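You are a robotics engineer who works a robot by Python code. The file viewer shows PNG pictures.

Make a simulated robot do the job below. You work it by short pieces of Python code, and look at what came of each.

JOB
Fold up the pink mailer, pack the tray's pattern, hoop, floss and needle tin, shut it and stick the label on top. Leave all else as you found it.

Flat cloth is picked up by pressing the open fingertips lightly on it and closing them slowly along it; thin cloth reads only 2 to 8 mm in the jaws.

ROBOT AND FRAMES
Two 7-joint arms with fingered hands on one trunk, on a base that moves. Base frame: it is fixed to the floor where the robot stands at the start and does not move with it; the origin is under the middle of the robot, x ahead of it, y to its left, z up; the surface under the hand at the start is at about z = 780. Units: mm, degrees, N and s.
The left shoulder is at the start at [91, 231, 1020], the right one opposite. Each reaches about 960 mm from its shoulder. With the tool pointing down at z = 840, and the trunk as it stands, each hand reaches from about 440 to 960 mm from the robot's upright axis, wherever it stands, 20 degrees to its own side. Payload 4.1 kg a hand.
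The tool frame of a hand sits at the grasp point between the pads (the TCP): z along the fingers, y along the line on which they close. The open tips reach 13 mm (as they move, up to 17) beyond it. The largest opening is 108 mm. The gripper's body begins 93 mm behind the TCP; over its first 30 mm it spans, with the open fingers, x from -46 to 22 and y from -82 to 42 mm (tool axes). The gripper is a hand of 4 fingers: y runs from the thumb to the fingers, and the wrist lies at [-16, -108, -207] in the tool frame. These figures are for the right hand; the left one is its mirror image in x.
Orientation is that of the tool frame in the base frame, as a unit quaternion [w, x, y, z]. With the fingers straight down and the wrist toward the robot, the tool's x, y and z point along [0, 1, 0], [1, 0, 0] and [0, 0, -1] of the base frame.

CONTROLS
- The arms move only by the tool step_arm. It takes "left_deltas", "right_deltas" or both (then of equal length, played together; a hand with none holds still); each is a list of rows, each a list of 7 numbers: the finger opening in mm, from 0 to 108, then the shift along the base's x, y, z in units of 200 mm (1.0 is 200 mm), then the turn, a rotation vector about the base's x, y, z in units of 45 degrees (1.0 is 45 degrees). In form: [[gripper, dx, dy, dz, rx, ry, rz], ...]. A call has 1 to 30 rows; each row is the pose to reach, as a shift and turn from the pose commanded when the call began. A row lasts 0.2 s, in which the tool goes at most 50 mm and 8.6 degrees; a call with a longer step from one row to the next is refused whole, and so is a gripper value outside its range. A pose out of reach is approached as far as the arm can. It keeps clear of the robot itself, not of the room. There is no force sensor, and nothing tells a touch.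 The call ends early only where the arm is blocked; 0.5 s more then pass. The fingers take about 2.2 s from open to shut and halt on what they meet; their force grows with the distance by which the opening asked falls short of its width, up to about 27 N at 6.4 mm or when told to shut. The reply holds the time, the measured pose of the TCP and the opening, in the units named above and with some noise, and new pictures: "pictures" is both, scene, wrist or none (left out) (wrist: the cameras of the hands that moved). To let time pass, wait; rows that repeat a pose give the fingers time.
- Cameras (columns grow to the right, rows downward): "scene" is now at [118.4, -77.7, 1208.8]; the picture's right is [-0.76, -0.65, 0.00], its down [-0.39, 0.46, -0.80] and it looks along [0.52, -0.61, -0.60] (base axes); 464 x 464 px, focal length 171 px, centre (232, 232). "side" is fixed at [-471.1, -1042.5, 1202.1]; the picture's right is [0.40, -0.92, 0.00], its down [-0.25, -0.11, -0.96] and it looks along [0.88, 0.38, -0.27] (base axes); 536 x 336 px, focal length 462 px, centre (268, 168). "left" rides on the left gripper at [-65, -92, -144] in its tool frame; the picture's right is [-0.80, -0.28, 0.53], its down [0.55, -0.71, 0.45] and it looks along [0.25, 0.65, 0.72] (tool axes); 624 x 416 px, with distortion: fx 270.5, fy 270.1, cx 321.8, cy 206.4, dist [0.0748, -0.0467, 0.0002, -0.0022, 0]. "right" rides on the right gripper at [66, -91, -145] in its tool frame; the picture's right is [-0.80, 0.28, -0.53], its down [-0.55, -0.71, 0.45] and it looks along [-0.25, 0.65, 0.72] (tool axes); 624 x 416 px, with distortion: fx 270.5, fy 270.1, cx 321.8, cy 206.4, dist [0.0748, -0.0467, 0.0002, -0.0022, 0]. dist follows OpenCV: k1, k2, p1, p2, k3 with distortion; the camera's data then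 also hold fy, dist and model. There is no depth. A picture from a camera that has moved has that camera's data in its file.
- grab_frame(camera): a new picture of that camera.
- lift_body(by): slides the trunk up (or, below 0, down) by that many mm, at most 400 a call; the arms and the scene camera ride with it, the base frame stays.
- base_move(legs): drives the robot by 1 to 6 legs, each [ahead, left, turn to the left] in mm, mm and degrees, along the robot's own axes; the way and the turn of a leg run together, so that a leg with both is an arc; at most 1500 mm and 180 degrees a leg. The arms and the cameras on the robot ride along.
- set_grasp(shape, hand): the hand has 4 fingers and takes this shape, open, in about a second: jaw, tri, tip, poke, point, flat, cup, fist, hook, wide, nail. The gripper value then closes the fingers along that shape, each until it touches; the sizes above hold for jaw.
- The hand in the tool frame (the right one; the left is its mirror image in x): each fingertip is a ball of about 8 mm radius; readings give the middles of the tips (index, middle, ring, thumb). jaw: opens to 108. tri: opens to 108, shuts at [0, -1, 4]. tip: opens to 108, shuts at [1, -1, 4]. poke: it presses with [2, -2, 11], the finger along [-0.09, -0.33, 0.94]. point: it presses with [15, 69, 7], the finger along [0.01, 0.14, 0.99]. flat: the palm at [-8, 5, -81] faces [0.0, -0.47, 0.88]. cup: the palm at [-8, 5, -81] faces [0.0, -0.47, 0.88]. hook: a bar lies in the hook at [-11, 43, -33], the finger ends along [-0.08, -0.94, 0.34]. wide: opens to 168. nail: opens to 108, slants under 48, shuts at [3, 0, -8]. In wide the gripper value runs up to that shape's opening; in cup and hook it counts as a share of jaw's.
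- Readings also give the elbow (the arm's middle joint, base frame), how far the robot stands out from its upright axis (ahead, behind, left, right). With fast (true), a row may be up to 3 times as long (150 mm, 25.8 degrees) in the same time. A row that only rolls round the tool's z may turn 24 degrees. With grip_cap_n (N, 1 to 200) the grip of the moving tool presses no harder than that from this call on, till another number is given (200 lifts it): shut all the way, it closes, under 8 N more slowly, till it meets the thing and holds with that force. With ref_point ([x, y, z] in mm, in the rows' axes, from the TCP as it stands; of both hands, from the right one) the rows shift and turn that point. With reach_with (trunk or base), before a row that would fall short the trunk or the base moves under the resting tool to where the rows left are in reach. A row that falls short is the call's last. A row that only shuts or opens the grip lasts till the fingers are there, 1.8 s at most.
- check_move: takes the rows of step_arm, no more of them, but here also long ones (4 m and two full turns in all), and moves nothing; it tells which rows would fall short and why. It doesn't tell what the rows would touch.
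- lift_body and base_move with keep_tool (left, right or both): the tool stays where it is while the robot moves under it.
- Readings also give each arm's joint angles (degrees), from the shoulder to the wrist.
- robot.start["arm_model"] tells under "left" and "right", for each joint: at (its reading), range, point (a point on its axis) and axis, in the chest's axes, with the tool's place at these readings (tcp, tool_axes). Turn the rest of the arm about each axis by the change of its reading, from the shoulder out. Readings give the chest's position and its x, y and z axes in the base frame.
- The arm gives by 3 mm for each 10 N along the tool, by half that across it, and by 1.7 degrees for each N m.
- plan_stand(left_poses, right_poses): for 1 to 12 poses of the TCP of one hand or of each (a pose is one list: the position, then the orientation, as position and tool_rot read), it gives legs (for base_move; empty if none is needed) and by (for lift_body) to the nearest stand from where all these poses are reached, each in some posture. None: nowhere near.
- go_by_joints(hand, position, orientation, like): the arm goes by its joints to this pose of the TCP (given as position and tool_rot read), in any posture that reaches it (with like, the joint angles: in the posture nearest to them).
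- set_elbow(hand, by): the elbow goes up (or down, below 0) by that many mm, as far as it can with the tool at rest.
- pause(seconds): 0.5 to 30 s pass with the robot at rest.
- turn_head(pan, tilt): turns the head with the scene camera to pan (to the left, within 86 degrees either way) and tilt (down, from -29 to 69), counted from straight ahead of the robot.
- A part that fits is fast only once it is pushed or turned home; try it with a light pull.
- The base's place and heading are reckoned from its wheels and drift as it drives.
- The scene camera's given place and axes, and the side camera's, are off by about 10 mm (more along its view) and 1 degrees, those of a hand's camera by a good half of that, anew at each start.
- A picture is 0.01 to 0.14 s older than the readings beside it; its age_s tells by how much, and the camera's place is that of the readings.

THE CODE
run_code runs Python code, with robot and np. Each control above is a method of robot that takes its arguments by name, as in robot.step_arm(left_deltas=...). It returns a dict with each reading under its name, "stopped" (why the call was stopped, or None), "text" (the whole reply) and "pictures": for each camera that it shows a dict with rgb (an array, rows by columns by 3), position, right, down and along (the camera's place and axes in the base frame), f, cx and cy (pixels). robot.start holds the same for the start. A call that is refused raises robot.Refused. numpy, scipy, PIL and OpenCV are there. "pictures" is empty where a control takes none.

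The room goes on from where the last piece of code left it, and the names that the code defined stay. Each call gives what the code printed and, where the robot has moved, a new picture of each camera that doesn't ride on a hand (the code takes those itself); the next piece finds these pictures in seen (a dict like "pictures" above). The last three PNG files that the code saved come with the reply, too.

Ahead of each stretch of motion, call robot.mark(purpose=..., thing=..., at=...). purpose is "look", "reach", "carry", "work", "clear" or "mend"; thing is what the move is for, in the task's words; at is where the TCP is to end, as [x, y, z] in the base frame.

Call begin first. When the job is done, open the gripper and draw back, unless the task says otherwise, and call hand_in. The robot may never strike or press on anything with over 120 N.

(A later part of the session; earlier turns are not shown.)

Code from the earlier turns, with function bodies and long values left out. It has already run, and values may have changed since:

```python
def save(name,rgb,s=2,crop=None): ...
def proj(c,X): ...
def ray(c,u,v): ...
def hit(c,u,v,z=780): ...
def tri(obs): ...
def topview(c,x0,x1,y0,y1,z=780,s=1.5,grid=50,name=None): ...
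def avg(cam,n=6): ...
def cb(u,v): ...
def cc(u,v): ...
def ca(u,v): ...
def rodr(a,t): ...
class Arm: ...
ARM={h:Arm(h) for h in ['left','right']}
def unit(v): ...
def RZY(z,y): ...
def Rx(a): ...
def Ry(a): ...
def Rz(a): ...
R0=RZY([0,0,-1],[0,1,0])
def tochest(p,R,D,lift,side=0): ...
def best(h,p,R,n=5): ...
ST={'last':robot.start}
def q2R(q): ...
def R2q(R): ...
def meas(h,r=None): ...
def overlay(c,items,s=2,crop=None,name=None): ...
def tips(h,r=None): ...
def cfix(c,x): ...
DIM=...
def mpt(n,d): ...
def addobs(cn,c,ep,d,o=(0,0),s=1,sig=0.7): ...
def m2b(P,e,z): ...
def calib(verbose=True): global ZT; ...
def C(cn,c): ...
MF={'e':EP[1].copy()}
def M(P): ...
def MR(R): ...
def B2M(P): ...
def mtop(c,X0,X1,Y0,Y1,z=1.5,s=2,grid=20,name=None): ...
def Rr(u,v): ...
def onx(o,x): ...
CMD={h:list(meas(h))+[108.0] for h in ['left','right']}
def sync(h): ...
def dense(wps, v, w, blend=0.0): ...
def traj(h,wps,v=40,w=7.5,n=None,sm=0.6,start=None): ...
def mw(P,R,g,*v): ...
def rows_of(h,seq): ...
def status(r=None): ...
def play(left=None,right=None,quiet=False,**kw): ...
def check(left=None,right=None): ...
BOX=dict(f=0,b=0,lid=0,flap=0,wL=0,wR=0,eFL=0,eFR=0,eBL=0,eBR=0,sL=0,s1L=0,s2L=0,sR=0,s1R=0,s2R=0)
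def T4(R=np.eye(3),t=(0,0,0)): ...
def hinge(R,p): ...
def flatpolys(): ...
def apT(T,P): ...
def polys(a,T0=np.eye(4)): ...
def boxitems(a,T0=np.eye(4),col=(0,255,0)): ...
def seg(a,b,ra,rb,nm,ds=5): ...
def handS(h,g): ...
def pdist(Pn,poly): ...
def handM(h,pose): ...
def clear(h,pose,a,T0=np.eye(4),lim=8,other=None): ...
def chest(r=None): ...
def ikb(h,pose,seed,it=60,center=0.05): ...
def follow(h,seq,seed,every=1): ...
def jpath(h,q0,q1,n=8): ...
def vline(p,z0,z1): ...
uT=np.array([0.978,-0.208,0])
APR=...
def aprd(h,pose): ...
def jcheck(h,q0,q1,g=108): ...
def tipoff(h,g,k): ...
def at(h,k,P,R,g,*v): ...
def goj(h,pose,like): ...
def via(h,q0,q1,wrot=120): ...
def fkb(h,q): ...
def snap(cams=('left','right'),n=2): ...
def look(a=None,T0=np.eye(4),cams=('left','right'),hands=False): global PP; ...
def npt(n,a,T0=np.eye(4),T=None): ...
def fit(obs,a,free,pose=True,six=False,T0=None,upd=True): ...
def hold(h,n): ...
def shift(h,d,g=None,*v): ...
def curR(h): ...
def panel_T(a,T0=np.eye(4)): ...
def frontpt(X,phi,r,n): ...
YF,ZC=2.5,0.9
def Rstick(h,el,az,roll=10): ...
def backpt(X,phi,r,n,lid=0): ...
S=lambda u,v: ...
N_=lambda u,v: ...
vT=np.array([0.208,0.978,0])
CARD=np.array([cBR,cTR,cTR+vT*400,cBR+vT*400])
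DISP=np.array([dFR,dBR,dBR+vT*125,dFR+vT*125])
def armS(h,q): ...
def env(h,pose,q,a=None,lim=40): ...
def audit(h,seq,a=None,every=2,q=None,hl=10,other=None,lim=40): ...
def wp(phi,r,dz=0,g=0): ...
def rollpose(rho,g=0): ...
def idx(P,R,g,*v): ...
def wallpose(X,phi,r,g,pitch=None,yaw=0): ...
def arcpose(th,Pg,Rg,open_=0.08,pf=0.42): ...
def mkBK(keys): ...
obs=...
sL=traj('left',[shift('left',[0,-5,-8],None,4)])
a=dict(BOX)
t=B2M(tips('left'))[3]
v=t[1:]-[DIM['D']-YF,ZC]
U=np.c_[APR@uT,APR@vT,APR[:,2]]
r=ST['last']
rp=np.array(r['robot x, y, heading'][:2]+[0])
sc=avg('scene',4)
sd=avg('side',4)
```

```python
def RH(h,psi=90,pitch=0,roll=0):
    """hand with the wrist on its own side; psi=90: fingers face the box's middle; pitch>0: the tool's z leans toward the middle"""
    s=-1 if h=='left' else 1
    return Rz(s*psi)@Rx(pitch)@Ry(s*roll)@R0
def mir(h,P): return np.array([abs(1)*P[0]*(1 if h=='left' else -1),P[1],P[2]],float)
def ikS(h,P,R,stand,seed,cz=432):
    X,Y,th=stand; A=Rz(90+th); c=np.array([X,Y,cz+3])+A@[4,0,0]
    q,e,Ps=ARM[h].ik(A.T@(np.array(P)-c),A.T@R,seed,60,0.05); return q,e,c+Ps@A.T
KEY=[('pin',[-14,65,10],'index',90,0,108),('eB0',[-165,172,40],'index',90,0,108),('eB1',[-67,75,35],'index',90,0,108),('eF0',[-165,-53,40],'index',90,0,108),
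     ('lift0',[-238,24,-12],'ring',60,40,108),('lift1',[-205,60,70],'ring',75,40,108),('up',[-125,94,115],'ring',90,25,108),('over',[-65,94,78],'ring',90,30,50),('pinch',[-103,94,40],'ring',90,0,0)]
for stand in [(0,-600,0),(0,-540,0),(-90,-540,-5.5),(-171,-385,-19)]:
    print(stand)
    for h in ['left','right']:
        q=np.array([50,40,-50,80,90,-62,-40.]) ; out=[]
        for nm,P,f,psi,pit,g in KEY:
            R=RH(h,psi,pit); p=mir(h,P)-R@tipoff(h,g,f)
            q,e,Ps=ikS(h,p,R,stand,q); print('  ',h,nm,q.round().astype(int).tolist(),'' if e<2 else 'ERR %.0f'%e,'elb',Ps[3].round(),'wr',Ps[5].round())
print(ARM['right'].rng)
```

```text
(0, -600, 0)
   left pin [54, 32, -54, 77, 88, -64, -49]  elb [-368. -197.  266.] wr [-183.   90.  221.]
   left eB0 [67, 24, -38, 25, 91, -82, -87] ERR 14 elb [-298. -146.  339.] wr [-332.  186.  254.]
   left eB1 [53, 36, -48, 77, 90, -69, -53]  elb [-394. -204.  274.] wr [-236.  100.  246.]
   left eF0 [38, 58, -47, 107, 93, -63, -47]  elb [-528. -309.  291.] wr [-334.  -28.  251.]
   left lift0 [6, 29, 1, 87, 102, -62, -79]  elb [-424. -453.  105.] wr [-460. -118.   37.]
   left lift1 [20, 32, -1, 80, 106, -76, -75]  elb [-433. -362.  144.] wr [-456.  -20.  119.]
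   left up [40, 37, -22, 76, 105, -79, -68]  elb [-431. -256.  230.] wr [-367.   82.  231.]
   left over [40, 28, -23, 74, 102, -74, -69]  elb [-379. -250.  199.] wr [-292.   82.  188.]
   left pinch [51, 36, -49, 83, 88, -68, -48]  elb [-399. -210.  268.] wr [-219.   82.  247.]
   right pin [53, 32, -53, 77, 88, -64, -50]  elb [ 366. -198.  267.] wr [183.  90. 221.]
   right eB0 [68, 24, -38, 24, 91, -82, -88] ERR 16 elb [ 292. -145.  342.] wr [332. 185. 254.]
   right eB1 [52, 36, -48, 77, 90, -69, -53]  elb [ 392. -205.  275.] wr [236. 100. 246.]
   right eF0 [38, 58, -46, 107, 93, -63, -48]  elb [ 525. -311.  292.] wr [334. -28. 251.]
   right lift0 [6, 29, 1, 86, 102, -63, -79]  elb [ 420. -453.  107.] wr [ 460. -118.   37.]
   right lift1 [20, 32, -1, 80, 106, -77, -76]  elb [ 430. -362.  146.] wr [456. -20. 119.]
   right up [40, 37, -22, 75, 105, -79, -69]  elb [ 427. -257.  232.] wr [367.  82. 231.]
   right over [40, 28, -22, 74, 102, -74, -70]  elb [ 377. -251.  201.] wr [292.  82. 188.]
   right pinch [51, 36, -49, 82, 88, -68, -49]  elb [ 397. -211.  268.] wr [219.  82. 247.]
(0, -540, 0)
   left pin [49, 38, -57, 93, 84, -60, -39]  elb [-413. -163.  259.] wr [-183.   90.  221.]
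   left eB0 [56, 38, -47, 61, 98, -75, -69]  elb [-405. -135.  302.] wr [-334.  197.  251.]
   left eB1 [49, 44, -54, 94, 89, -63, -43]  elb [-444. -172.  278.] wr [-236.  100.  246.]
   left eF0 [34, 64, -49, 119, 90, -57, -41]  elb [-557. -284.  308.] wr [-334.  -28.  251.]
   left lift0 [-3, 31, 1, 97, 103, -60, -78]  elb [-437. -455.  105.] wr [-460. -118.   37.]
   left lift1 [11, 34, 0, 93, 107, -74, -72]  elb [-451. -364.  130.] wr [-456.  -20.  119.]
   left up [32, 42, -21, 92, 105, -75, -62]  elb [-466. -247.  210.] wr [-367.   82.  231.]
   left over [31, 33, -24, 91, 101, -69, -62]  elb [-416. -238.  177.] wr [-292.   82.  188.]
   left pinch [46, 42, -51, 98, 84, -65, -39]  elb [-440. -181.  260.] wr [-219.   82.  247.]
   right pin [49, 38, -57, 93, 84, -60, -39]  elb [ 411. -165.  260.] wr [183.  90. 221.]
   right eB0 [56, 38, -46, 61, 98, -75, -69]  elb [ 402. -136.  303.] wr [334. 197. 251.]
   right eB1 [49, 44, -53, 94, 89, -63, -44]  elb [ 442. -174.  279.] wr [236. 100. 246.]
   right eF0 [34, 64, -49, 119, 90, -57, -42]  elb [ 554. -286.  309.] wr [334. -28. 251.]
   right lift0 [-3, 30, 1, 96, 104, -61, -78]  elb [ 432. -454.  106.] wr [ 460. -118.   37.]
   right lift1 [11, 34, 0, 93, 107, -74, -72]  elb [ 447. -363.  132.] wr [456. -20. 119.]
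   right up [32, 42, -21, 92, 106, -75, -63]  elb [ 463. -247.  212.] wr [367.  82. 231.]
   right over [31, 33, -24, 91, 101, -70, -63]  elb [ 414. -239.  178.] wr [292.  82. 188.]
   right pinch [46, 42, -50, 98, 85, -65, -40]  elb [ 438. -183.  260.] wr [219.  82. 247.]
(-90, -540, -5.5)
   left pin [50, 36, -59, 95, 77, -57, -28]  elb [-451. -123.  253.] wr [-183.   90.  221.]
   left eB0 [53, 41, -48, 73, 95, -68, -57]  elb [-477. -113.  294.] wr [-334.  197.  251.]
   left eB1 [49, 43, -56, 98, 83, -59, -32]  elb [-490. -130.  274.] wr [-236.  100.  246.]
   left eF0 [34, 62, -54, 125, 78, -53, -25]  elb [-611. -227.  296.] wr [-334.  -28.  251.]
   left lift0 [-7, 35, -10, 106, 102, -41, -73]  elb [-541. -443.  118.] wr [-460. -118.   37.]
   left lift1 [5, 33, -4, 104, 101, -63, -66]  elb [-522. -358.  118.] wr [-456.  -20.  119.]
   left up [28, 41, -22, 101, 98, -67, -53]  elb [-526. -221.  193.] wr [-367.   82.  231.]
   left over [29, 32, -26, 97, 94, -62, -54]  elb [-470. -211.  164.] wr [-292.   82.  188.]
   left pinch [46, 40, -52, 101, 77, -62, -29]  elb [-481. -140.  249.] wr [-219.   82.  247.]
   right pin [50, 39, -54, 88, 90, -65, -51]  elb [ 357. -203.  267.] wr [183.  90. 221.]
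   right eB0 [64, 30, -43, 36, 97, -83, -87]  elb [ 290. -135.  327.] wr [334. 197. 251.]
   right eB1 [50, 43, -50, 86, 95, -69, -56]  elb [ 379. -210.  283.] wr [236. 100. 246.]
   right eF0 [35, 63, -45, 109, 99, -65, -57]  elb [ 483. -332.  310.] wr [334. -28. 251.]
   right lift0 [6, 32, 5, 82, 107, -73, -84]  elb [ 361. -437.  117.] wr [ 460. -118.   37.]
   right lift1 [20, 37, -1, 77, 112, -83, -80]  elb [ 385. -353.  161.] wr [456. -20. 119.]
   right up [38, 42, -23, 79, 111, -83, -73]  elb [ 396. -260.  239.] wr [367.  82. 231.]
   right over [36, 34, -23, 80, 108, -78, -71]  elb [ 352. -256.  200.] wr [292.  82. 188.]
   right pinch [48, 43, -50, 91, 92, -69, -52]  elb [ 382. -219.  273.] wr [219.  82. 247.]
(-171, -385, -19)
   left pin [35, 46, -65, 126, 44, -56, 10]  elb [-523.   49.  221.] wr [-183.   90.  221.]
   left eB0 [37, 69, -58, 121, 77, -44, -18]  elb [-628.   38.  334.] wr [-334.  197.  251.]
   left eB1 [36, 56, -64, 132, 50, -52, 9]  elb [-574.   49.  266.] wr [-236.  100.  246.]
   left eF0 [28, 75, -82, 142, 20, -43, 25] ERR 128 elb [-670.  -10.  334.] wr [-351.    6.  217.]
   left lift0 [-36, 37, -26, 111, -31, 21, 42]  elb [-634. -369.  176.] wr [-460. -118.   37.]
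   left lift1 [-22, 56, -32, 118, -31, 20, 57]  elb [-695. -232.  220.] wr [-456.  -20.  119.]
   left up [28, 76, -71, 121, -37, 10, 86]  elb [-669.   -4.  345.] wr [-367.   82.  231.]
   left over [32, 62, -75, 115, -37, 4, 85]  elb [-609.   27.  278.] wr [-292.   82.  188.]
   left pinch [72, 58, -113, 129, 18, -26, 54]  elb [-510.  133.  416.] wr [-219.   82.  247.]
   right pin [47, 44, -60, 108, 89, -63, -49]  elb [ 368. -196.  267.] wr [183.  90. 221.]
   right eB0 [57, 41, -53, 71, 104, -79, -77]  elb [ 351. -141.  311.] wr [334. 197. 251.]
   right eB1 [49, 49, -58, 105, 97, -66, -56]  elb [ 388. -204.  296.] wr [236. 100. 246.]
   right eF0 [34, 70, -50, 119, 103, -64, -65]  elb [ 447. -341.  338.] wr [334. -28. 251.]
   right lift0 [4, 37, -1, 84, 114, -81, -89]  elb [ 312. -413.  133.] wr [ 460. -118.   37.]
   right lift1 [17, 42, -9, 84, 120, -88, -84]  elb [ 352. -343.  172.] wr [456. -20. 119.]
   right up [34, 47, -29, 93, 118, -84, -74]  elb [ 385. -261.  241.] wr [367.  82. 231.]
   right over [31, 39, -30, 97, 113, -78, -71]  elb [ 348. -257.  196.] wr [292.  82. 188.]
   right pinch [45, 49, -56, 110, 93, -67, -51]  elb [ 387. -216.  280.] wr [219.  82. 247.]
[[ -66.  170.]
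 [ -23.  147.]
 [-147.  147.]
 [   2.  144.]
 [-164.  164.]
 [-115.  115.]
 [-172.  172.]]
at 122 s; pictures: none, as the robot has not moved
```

```python
KK=mkBK([(134,0,0,-85,58,3,30,11,26,8),(118,0,0,-86,58,4,30,12,26,14),(100,0,0,-88,57,5,31,13,26,16),(84,0,0,-92,56,7,32,14,28,16),(70,0,0,-104,55,12,34,15,32,18)])
Lpark=at('left','index',[-205,205,60],RH('left',90),108)
sL=traj('left',[k[0] for k in KK]+[at('left','thumb',[-200,205,58],Rstick('left',52,12,48),108,28),Lpark+(30,)],w=7.5)
a=dict(BOX); a.update(b=74,lid=0,wL=0)
audit('left',sL[5:],a,every=1,hl=12); check(left=sL)
```

```text
0 [-73. 197.  92.] 108 [30, 28, -19, 78, 109, -38, -21]  {} {'b/thumb': 3.8, 'lid/thumb': 4.8, 'wL/palm': -15.9, 'wL/thumb': 0.9, 'eBL/thumb': 4.0}
1 [-78. 212.  91.] 108 [33, 26, -15, 71, 110, -45, -28]  {} {'b/thumb': -7.9, 'lid/thumb': -2.5, 'wL/palm': -0.9, 'wL/thumb': -10.2, 'eBL/thumb': -7.6}
2 [-92. 222.  89.] 108 [36, 25, -11, 65, 110, -52, -35]  {} {'b/thumb': 7.9, 'wL/thumb': 6.4, 'eBL/thumb': 6.3}
3 [-116.  227.   92.] 108 [38, 26, -10, 63, 108, -58, -41]  {} {}
4 [-142.  230.   96.] 108 [39, 28, -8, 62, 106, -62, -45]  {} {}
5 [-164.  231.   97.] 108 [40, 30, -8, 61, 105, -66, -50]  {} {}
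6 [-179.  230.   94.] 108 [42, 31, -10, 59, 102, -70, -52]  {} {}
7 [-193.  227.   89.] 108 [44, 32, -12, 58, 100, -74, -55]  {} {}
8 [-206.  225.   85.] 108 [46, 33, -14, 57, 98, -77, -58]  {} {}
9 [-220.  222.   80.] 108 [48, 35, -17, 57, 95, -79, -60]  {} {}
10 [-233.  220.   75.] 108 [49, 36, -21, 58, 93, -81, -63]  {} {}
11 [-247.  217.   71.] 108 [50, 37, -25, 59, 91, -82, -65]  {} {}
12 [-259.  215.   67.] 108 [51, 38, -28, 60, 89, -83, -67]  {} {}
13 [-266.  214.   64.] 108 [51, 39, -31, 61, 88, -83, -67]  {} {}
left 19 every row is in reach
left fingertips at the last pose, as now bent (base frame): [[752.0, -470.0, 841.0], [768.0, -479.0, 840.0], [784.0, -487.0, 845.0], [808.0, -383.0, 841.0]]
at 124 s; pictures: scene, side
```

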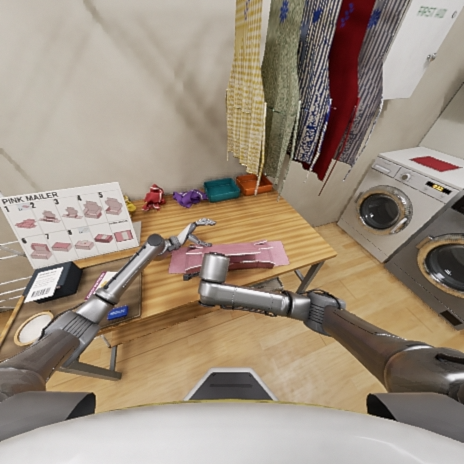

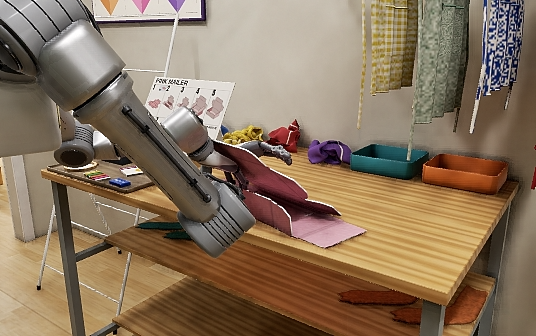

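```python
robot.mark(purpose='clear',thing='pink mailer: let the back wall go',at=list(map(float,sL[-1][0])))
play(left=sL)
look(a,cams=('left','right','side'),hands=True); print(ST['last']['left_fingertips'])
```

```text
left M [-266.8  213.4   64.9] err [-0.8 -0.6  0.6] rot 0.4 gap 107.9 q [52, 41, -34, 63, 91, -81, -66] elb [-436. -110.  289.]
right M [-75.5 -23.6  17.2] err [-1.3 -0.4  7.7] rot 1.8 gap 104.9 q [36, 12, -68, 108, 3, -95, 72] elb [ 249. -246.  130.]
[[-9.1, 60.8, 3.7], [10.3, 61.9, 5.2], [28.2, 61.6, -0.2], [7.0, -61.4, 1.8]]
at 128 s; pictures: scene, side, a.png, b.png, c.png
```

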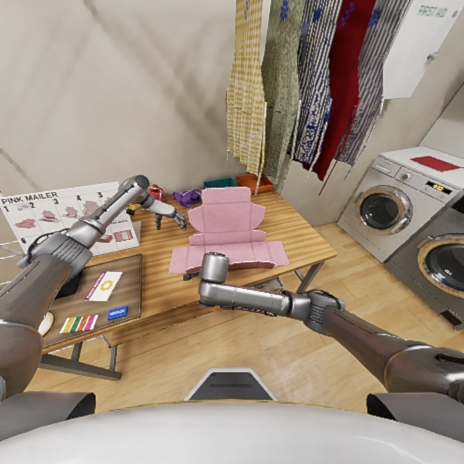

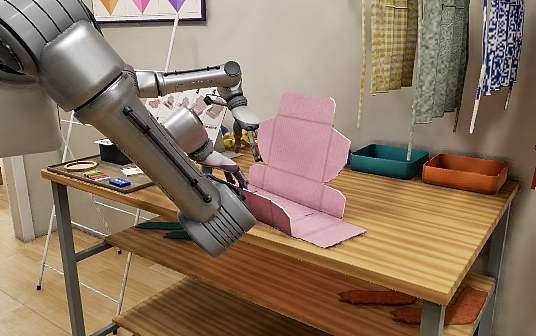

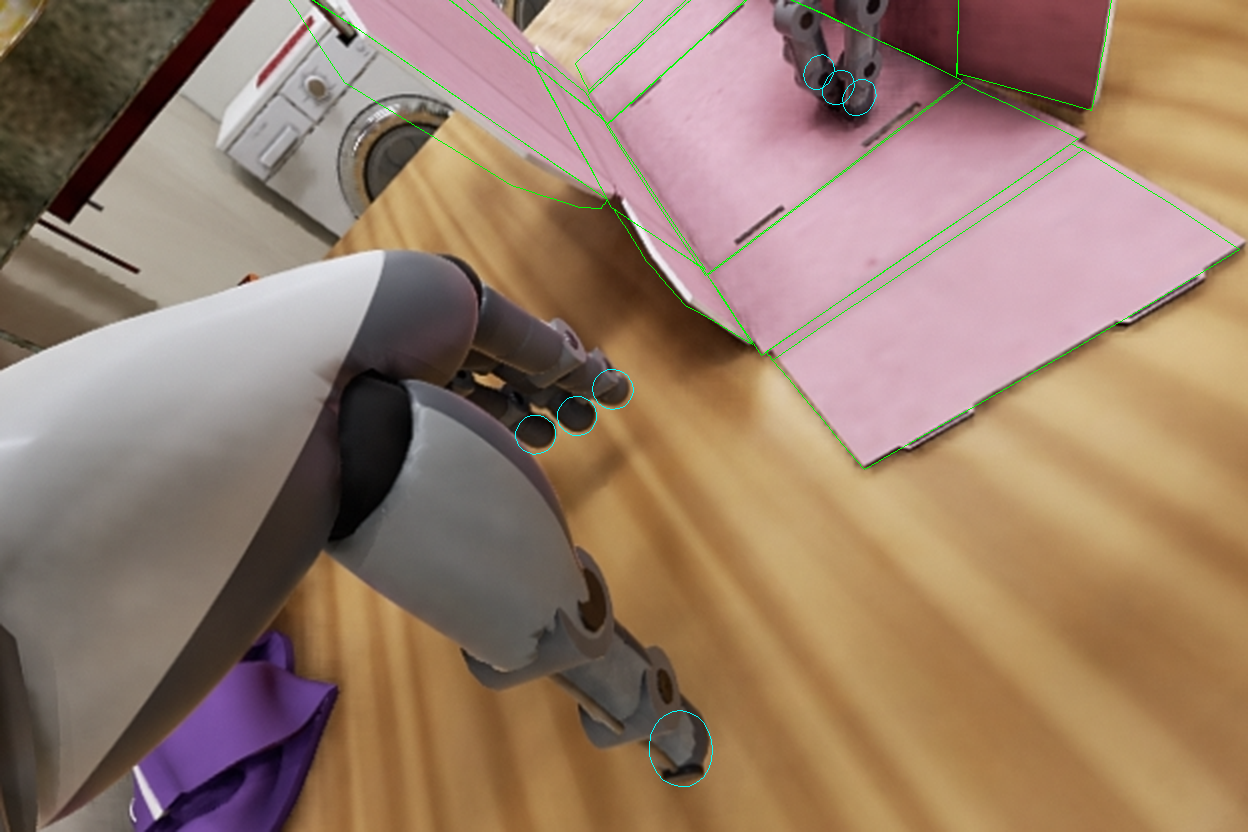

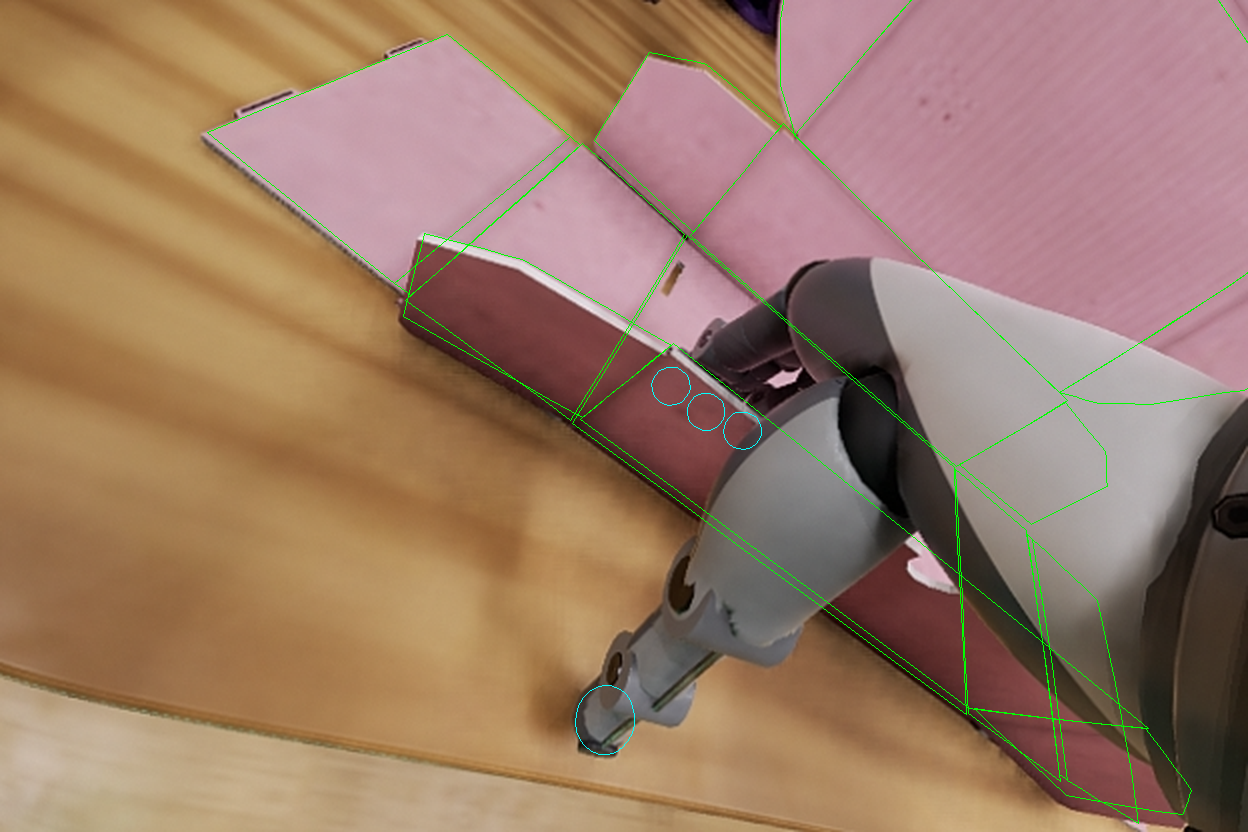

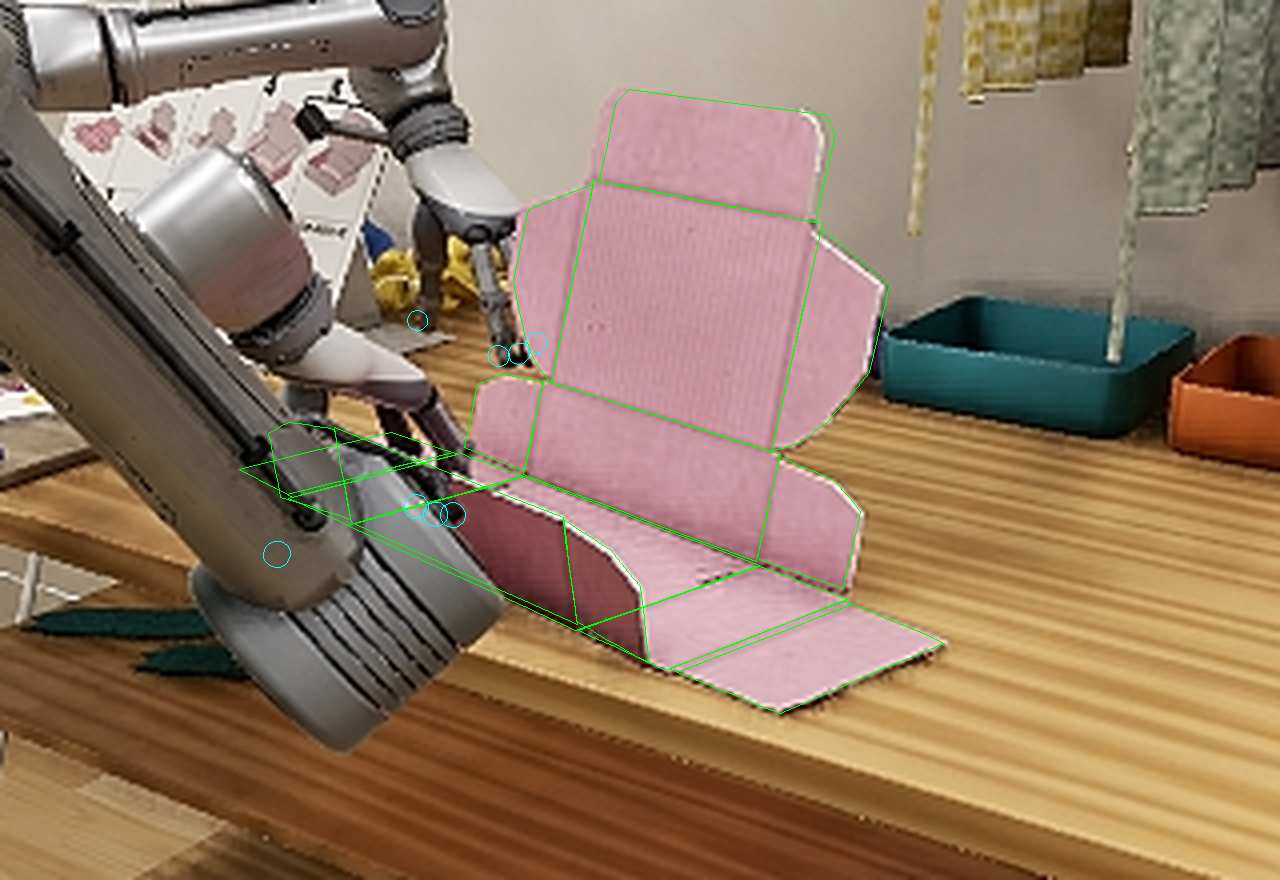

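```python
BOX.update(b=74.5,lid=2,wL=3,wR=3,flap=6,eBL=-1,eBR=0,f=81.5)
Rp=mw([-42,-2.5,33],Rx(5)@R0,0)
sR=traj('right',[mw([-74,-19,24],Rx(-2)@R0,104,8),mw([-56,-3,32],Rx(3)@R0,70),mw([-42,-2.5,33],Rx(5)@R0,30),Rp])
audit('right',sR,BOX,every=2)
robot.mark(purpose='reach',thing='pink mailer: front wall',at=list(map(float,Rp[0])))
play(right=sR+[Rp]*2)
look(BOX,cams=('left','right'),hands=True); print(ST['last']['right_fingertips'])
# base leg
x,y,hd=ST['last']['robot x, y, heading']; print(x,y,hd)
```

```text
0 [-74. -22.  13.] 107 [36, 12, -68, 108, 5, -95, 72]  {} {'floor/index': -3.7, 'floor/middle': -3.5, 'floor/ring': 0.5, 'table/index': -2.1, 'table/middle': -1.9, 'table/ring': 2.1, 'table/thumb': 5.5}
2 [-71. -17.  25.] 99 [37, 12, -68, 108, 5, -97, 75]  {} {'floor/index': 8.9, 'floor/middle': 9.2}
4 [-60.  -7.  30.] 78 [38, 14, -69, 109, 3, -95, 76]  {} {}
6 [-51.  -3.  32.] 57 [38, 16, -69, 110, 1, -94, 76]  {} {}
8 [-44.  -3.  33.] 36 [37, 17, -69, 111, 0, -94, 76]  {} {}
10 [-42.  -3.  33.] 15 [37, 17, -69, 111, -1, -93, 76]  {} {'f/index': 6.0, 'f/middle': 6.2, 'f/ring': 6.4, 'f/thumb': 7.6}
12 [-42.  -3.  33.] 0 [37, 17, -69, 111, -1, -93, 76]  {} {'f/index': -1.2, 'f/middle': -1.2, 'f/ring': -0.9, 'f/thumb': 0.5}
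left M [-265.5  215.3   64.2] err [ 0.5  1.3 -0.1] rot 0.3 gap 107.9 q [52, 41, -34, 63, 91, -81, -66] elb [-436. -110.  289.]
right M [-40.4  -3.5  33.2] err [ 1.6 -1.   0.2] rot 0.2 gap 4.5 q [35, 16, -68, 112, -2, -94, 74] elb [ 276. -252.  132.]
[[8.7, 6.3, 2.5], [-9.7, 6.9, 3.9], [-27.0, 4.2, 0.3], [1.3, -6.1, 0.6]]
16.8 -288.9 -31.3
at 134 s; pictures: scene, side, a.png, b.png
```

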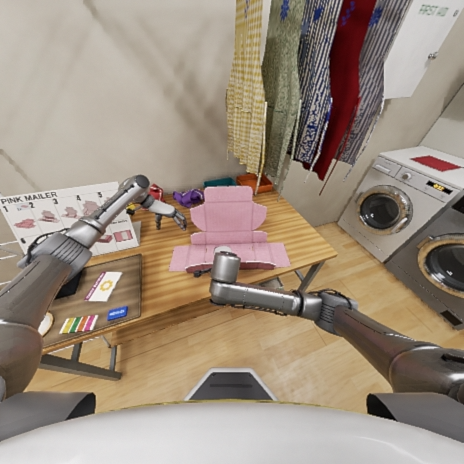

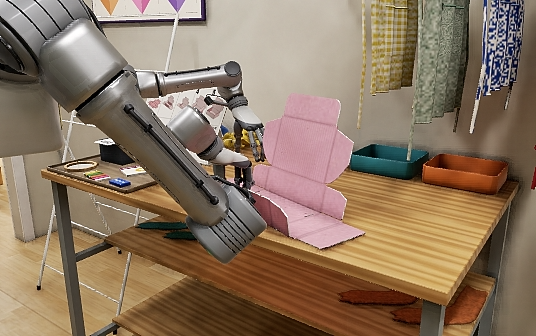

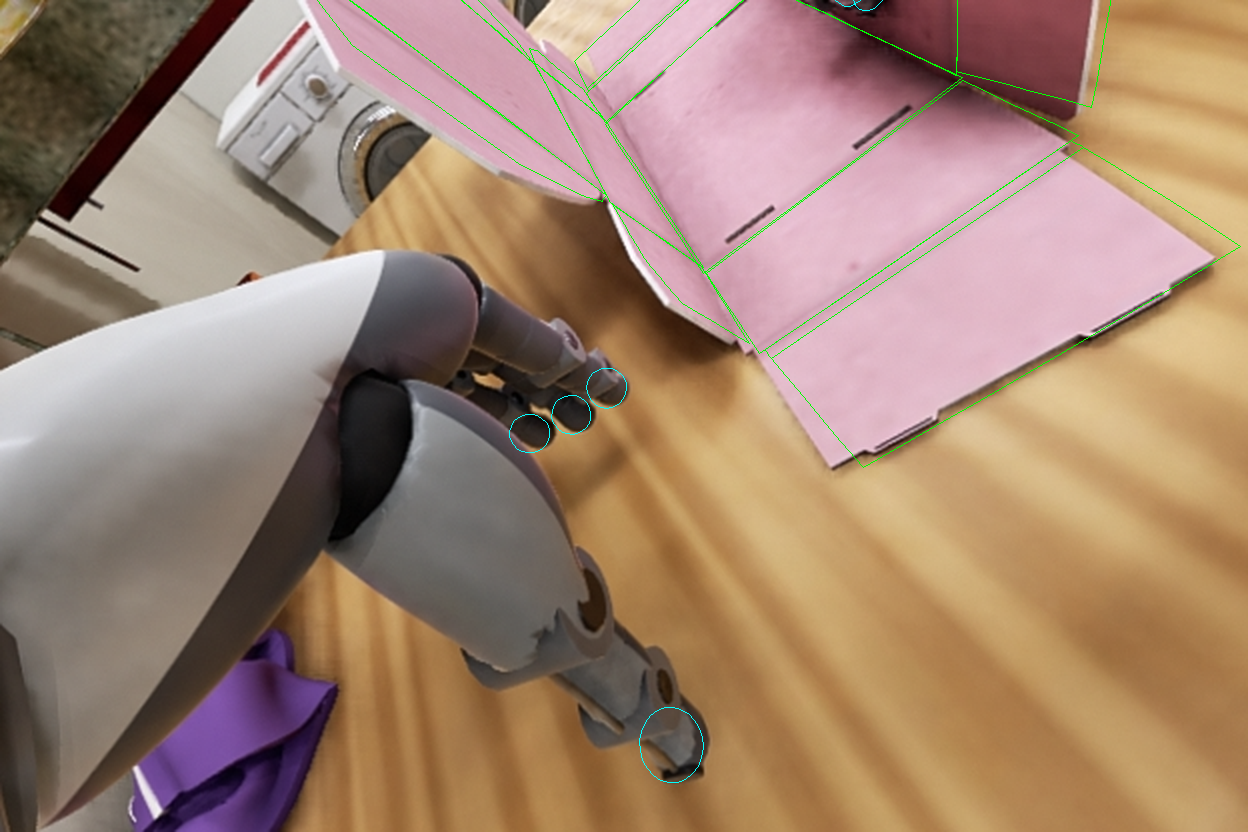

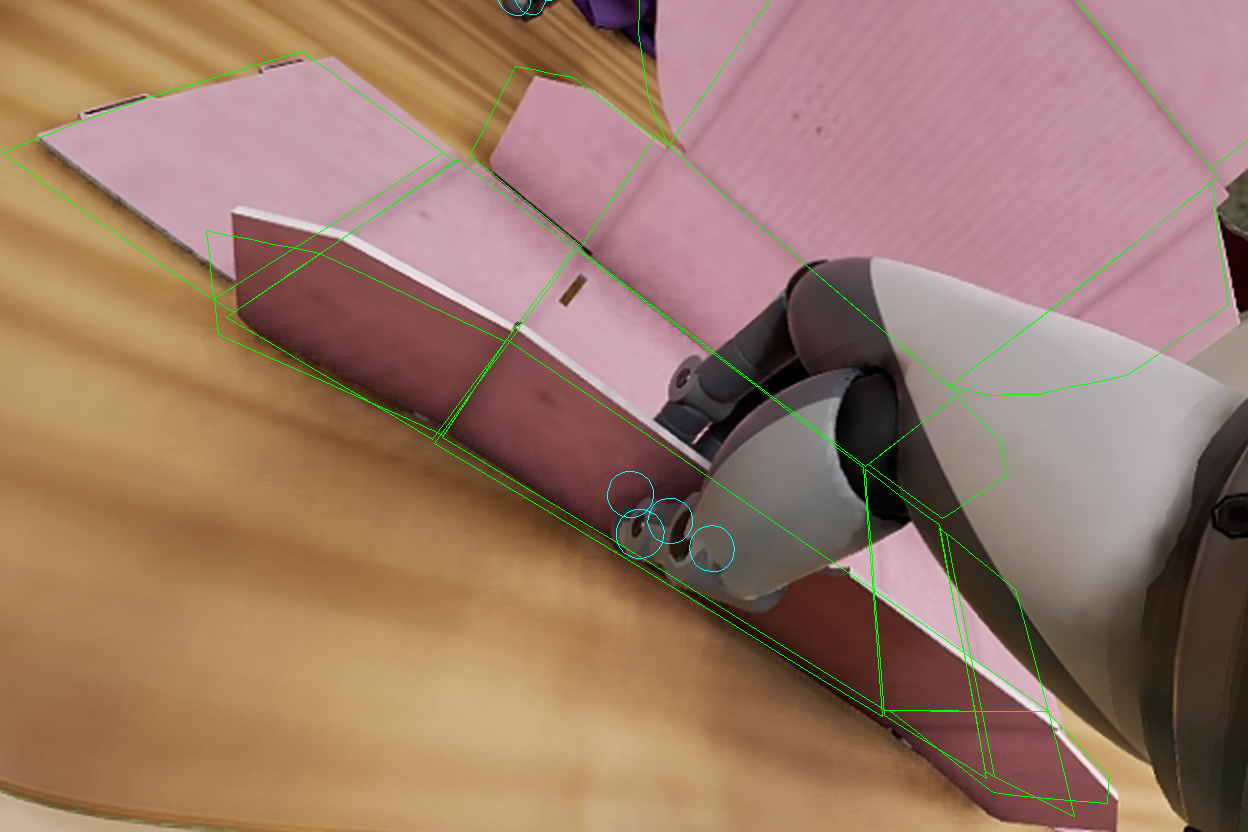

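```python
def rigid(before,after):
    x0,y0,h0=before; x1,y1,h1=after; R=Rz(h1-h0); t=np.array([x1,y1,0])-R@np.array([x0,y0,0]); return R,t
def bmove(legs,carry=False,**kw):
    b0=ST['last']['robot x, y, heading']
    r=robot.base_move(legs=legs,**kw); ST['last']=r; b1=r['robot x, y, heading']; print('stopped',r['stopped'],b0,'->',b1)
    R,t=rigid(b0,b1)
    if 'keep_tool' not in kw:
        for h in CMD: CMD[h][0]=R@CMD[h][0]+t; CMD[h][1]=R@CMD[h][1]
    if carry:
        p=R@np.array([MF['e'][0],MF['e'][1],0])+t; MF['e']=np.array([p[0],p[1],MF['e'][2]+b1[2]-b0[2]])
    return r
robot.mark(purpose='carry',thing='pink mailer: to the table edge',at=[356.,-456.,813.])
r=bmove([[-129,-142,17.3]],carry=True); status(); print(MF)
look(BOX,cams=('left','right','side'),hands=True);
```

```text
stopped None [16.8, -288.9, -31.3] -> [-157.7, -374.4, -13.9]
left M [-271.3  211.7   63.1] err [-5.3 -2.3 -1.2] rot 0.3 gap 107.9 q [52, 41, -34, 63, 91, -81, -66] elb [-443. -117.  288.]
right M [-46.7  -6.1  32.1] err [-4.7 -3.6 -0.9] rot 0.2 gap 2.0 q [35, 16, -68, 112, -2, -94, 74] elb [ 275. -256.  135.]
{'e': array([ 365.1, -500.1,   -8.4])}
at 136 s; pictures: scene, side, a.png, b.png, c.png
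```

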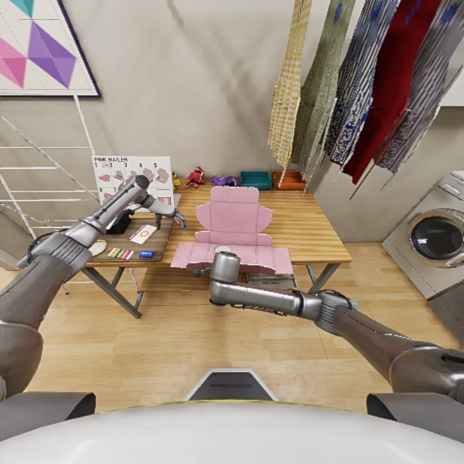

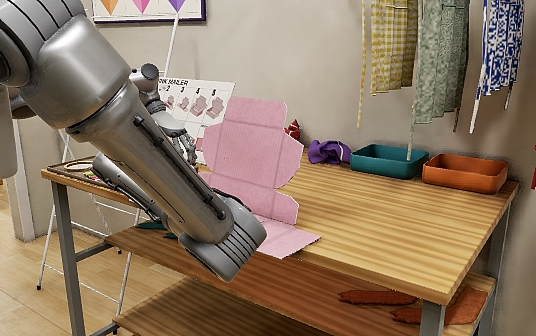

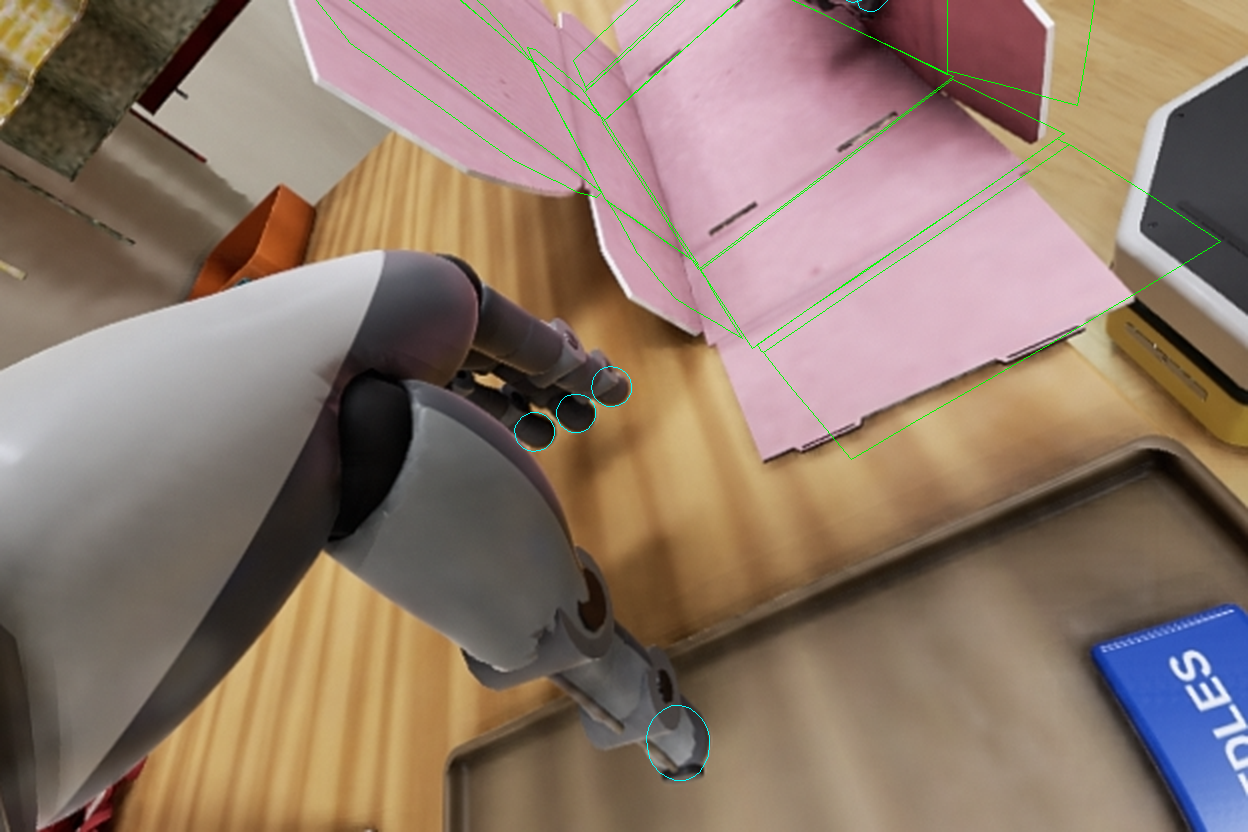

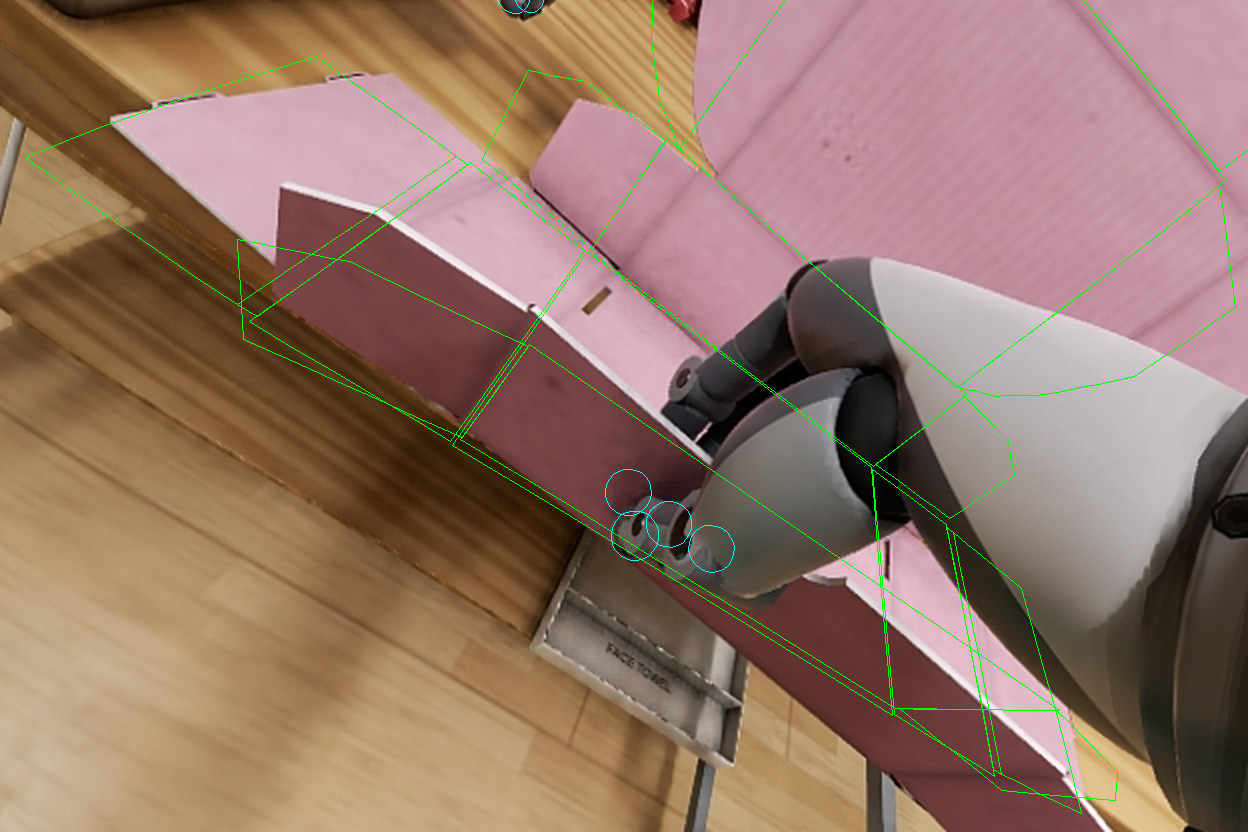

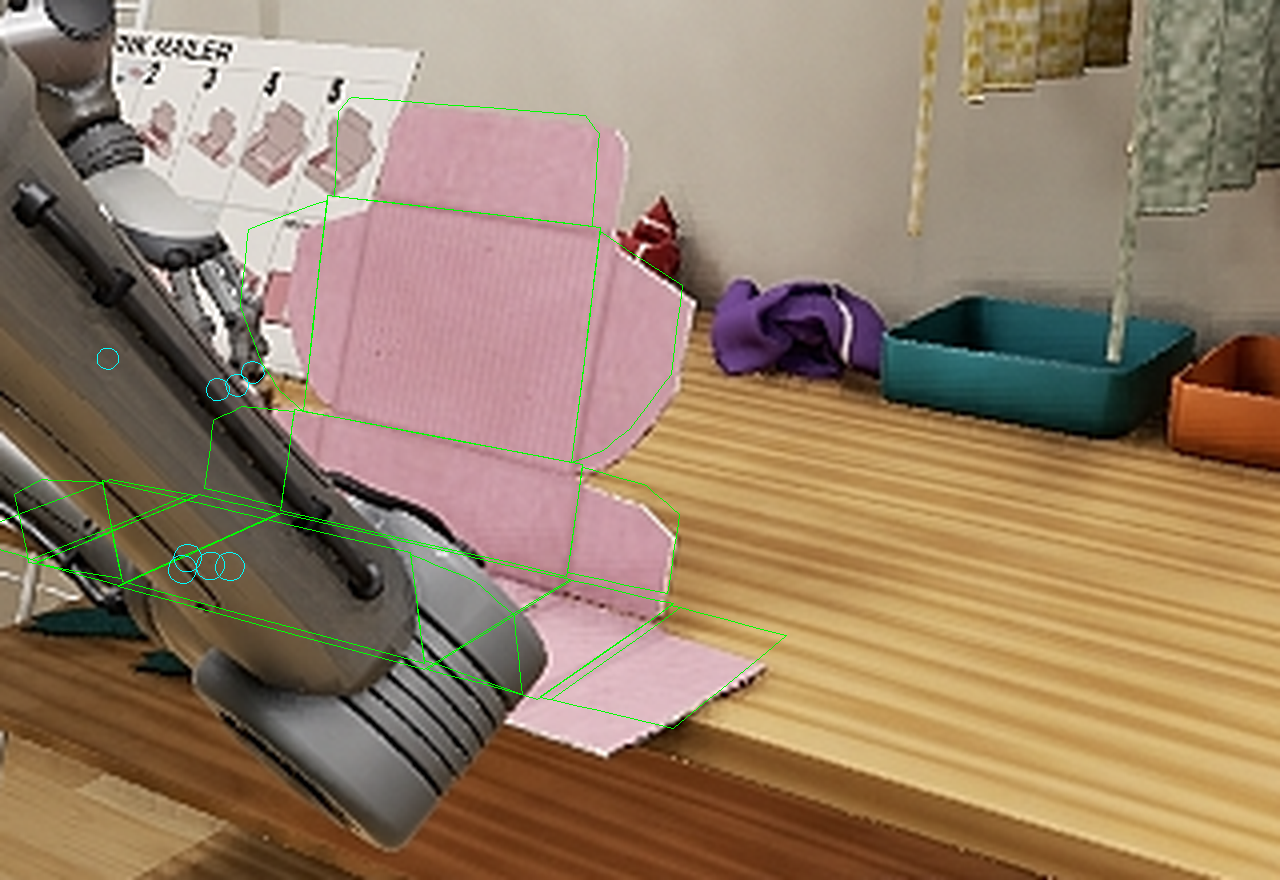

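```python
r=robot.grab_frame(camera='left'); print([k for k in r.keys()][:40])
if 'left_position' in r: ST['last']=r
status(); print(ST['last']['robot x, y, heading'])
obs=[('left',PP['left'],{'LiB':(765,461),'LiF':(1134,298),'Ls4':(710,234),'Ls3':(756,204),'Ls2':(839,152),'Ls1':(897,113),'Rs4':(650,76),'Rs3':(679,51),'LeB2-':(628,296),'LeF2':(1048,26),'LeF1':(1038,143),'Lw2':(318,80)},(0,0),2),
     ('right',PP['right'],{'LiF':(111,118),'LiB':(394,74),'Ls3':(586,312),'Ls4':(609,287),'LeB2':(579,100),'LeB1':(531,185),'LeF2':(283,184),'LeF3':(378,207),'LeF4':(533,305),'LB':(620,268)},(0,0),2)]
fit(obs,BOX,['b','f','eFL','eBL','wL'])
cl=C('left',PP['left']); cr=C('right',PP['right']); cs=C('scene',PP['scene'])
for c,uv in [(cl,(1075,350)),(cl,(1150,428)),(cr,(0,33)),(cr,(100,110))]: print(B2M(hit(c,uv[0]/2,uv[1]/2,780.4)).round(1))
print('model edge',B2M(503*uT+(-150)*vT+[0,0,780]),B2M(503*uT+(-670)*vT+[0,0,780]))
overlay(cs,boxitems(BOX)+[('line',[503*uT+v*vT+[0,0,780.4] for v in (300,-1000)],(0,255,255))],5,(100,170,360,300),'c.png')
overlay(cl,boxitems(BOX)+[('line',[503*uT+v*vT+[0,0,780.4] for v in (0,-300)],(0,255,255))],2,None,'a.png');overlay(cr,boxitems(BOX)+[('line',[503*uT+v*vT+[0,0,780.4] for v in (0,-300,-600,-900)],(0,255,255))],2,None,'b.png');
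```

```text
['stopped', 'text', 'taken', 'pictures']
left M [-271.3  211.7   63.1] err [-5.3 -2.3 -1.2] rot 0.3 gap 107.9 q [52, 41, -34, 63, 91, -81, -66] elb [-443. -117.  288.]
right M [-46.7  -6.1  32.1] err [-4.7 -3.6 -0.9] rot 0.2 gap 2.0 q [35, 16, -68, 112, -2, -94, 74] elb [ 275. -256.  135.]
[-157.7, -374.4, -13.9]
pose [ 355.7 -492.6  -17.5] shift in M [ -6.1 -10.4] dth -9.1 {'b': np.float64(73.0), 'f': np.float64(85.3), 'eFL': np.float64(-7.6), 'eBL': np.float64(-1.7), 'wL': np.float64(-3.5)} 
 rms 1.09 [(('right', 'LeB1'), [-1.0, -5.1])]
[-269.    30.6    0. ]
[-302.9   29.2    0. ]
[-312.1    5.8    0. ]
[-266.4   10.     0. ]
model edge [-261.7   27.5   -0.4] [255.8  77.5  -0.4]
at 136 s; pictures: c.png, a.png, b.png
```

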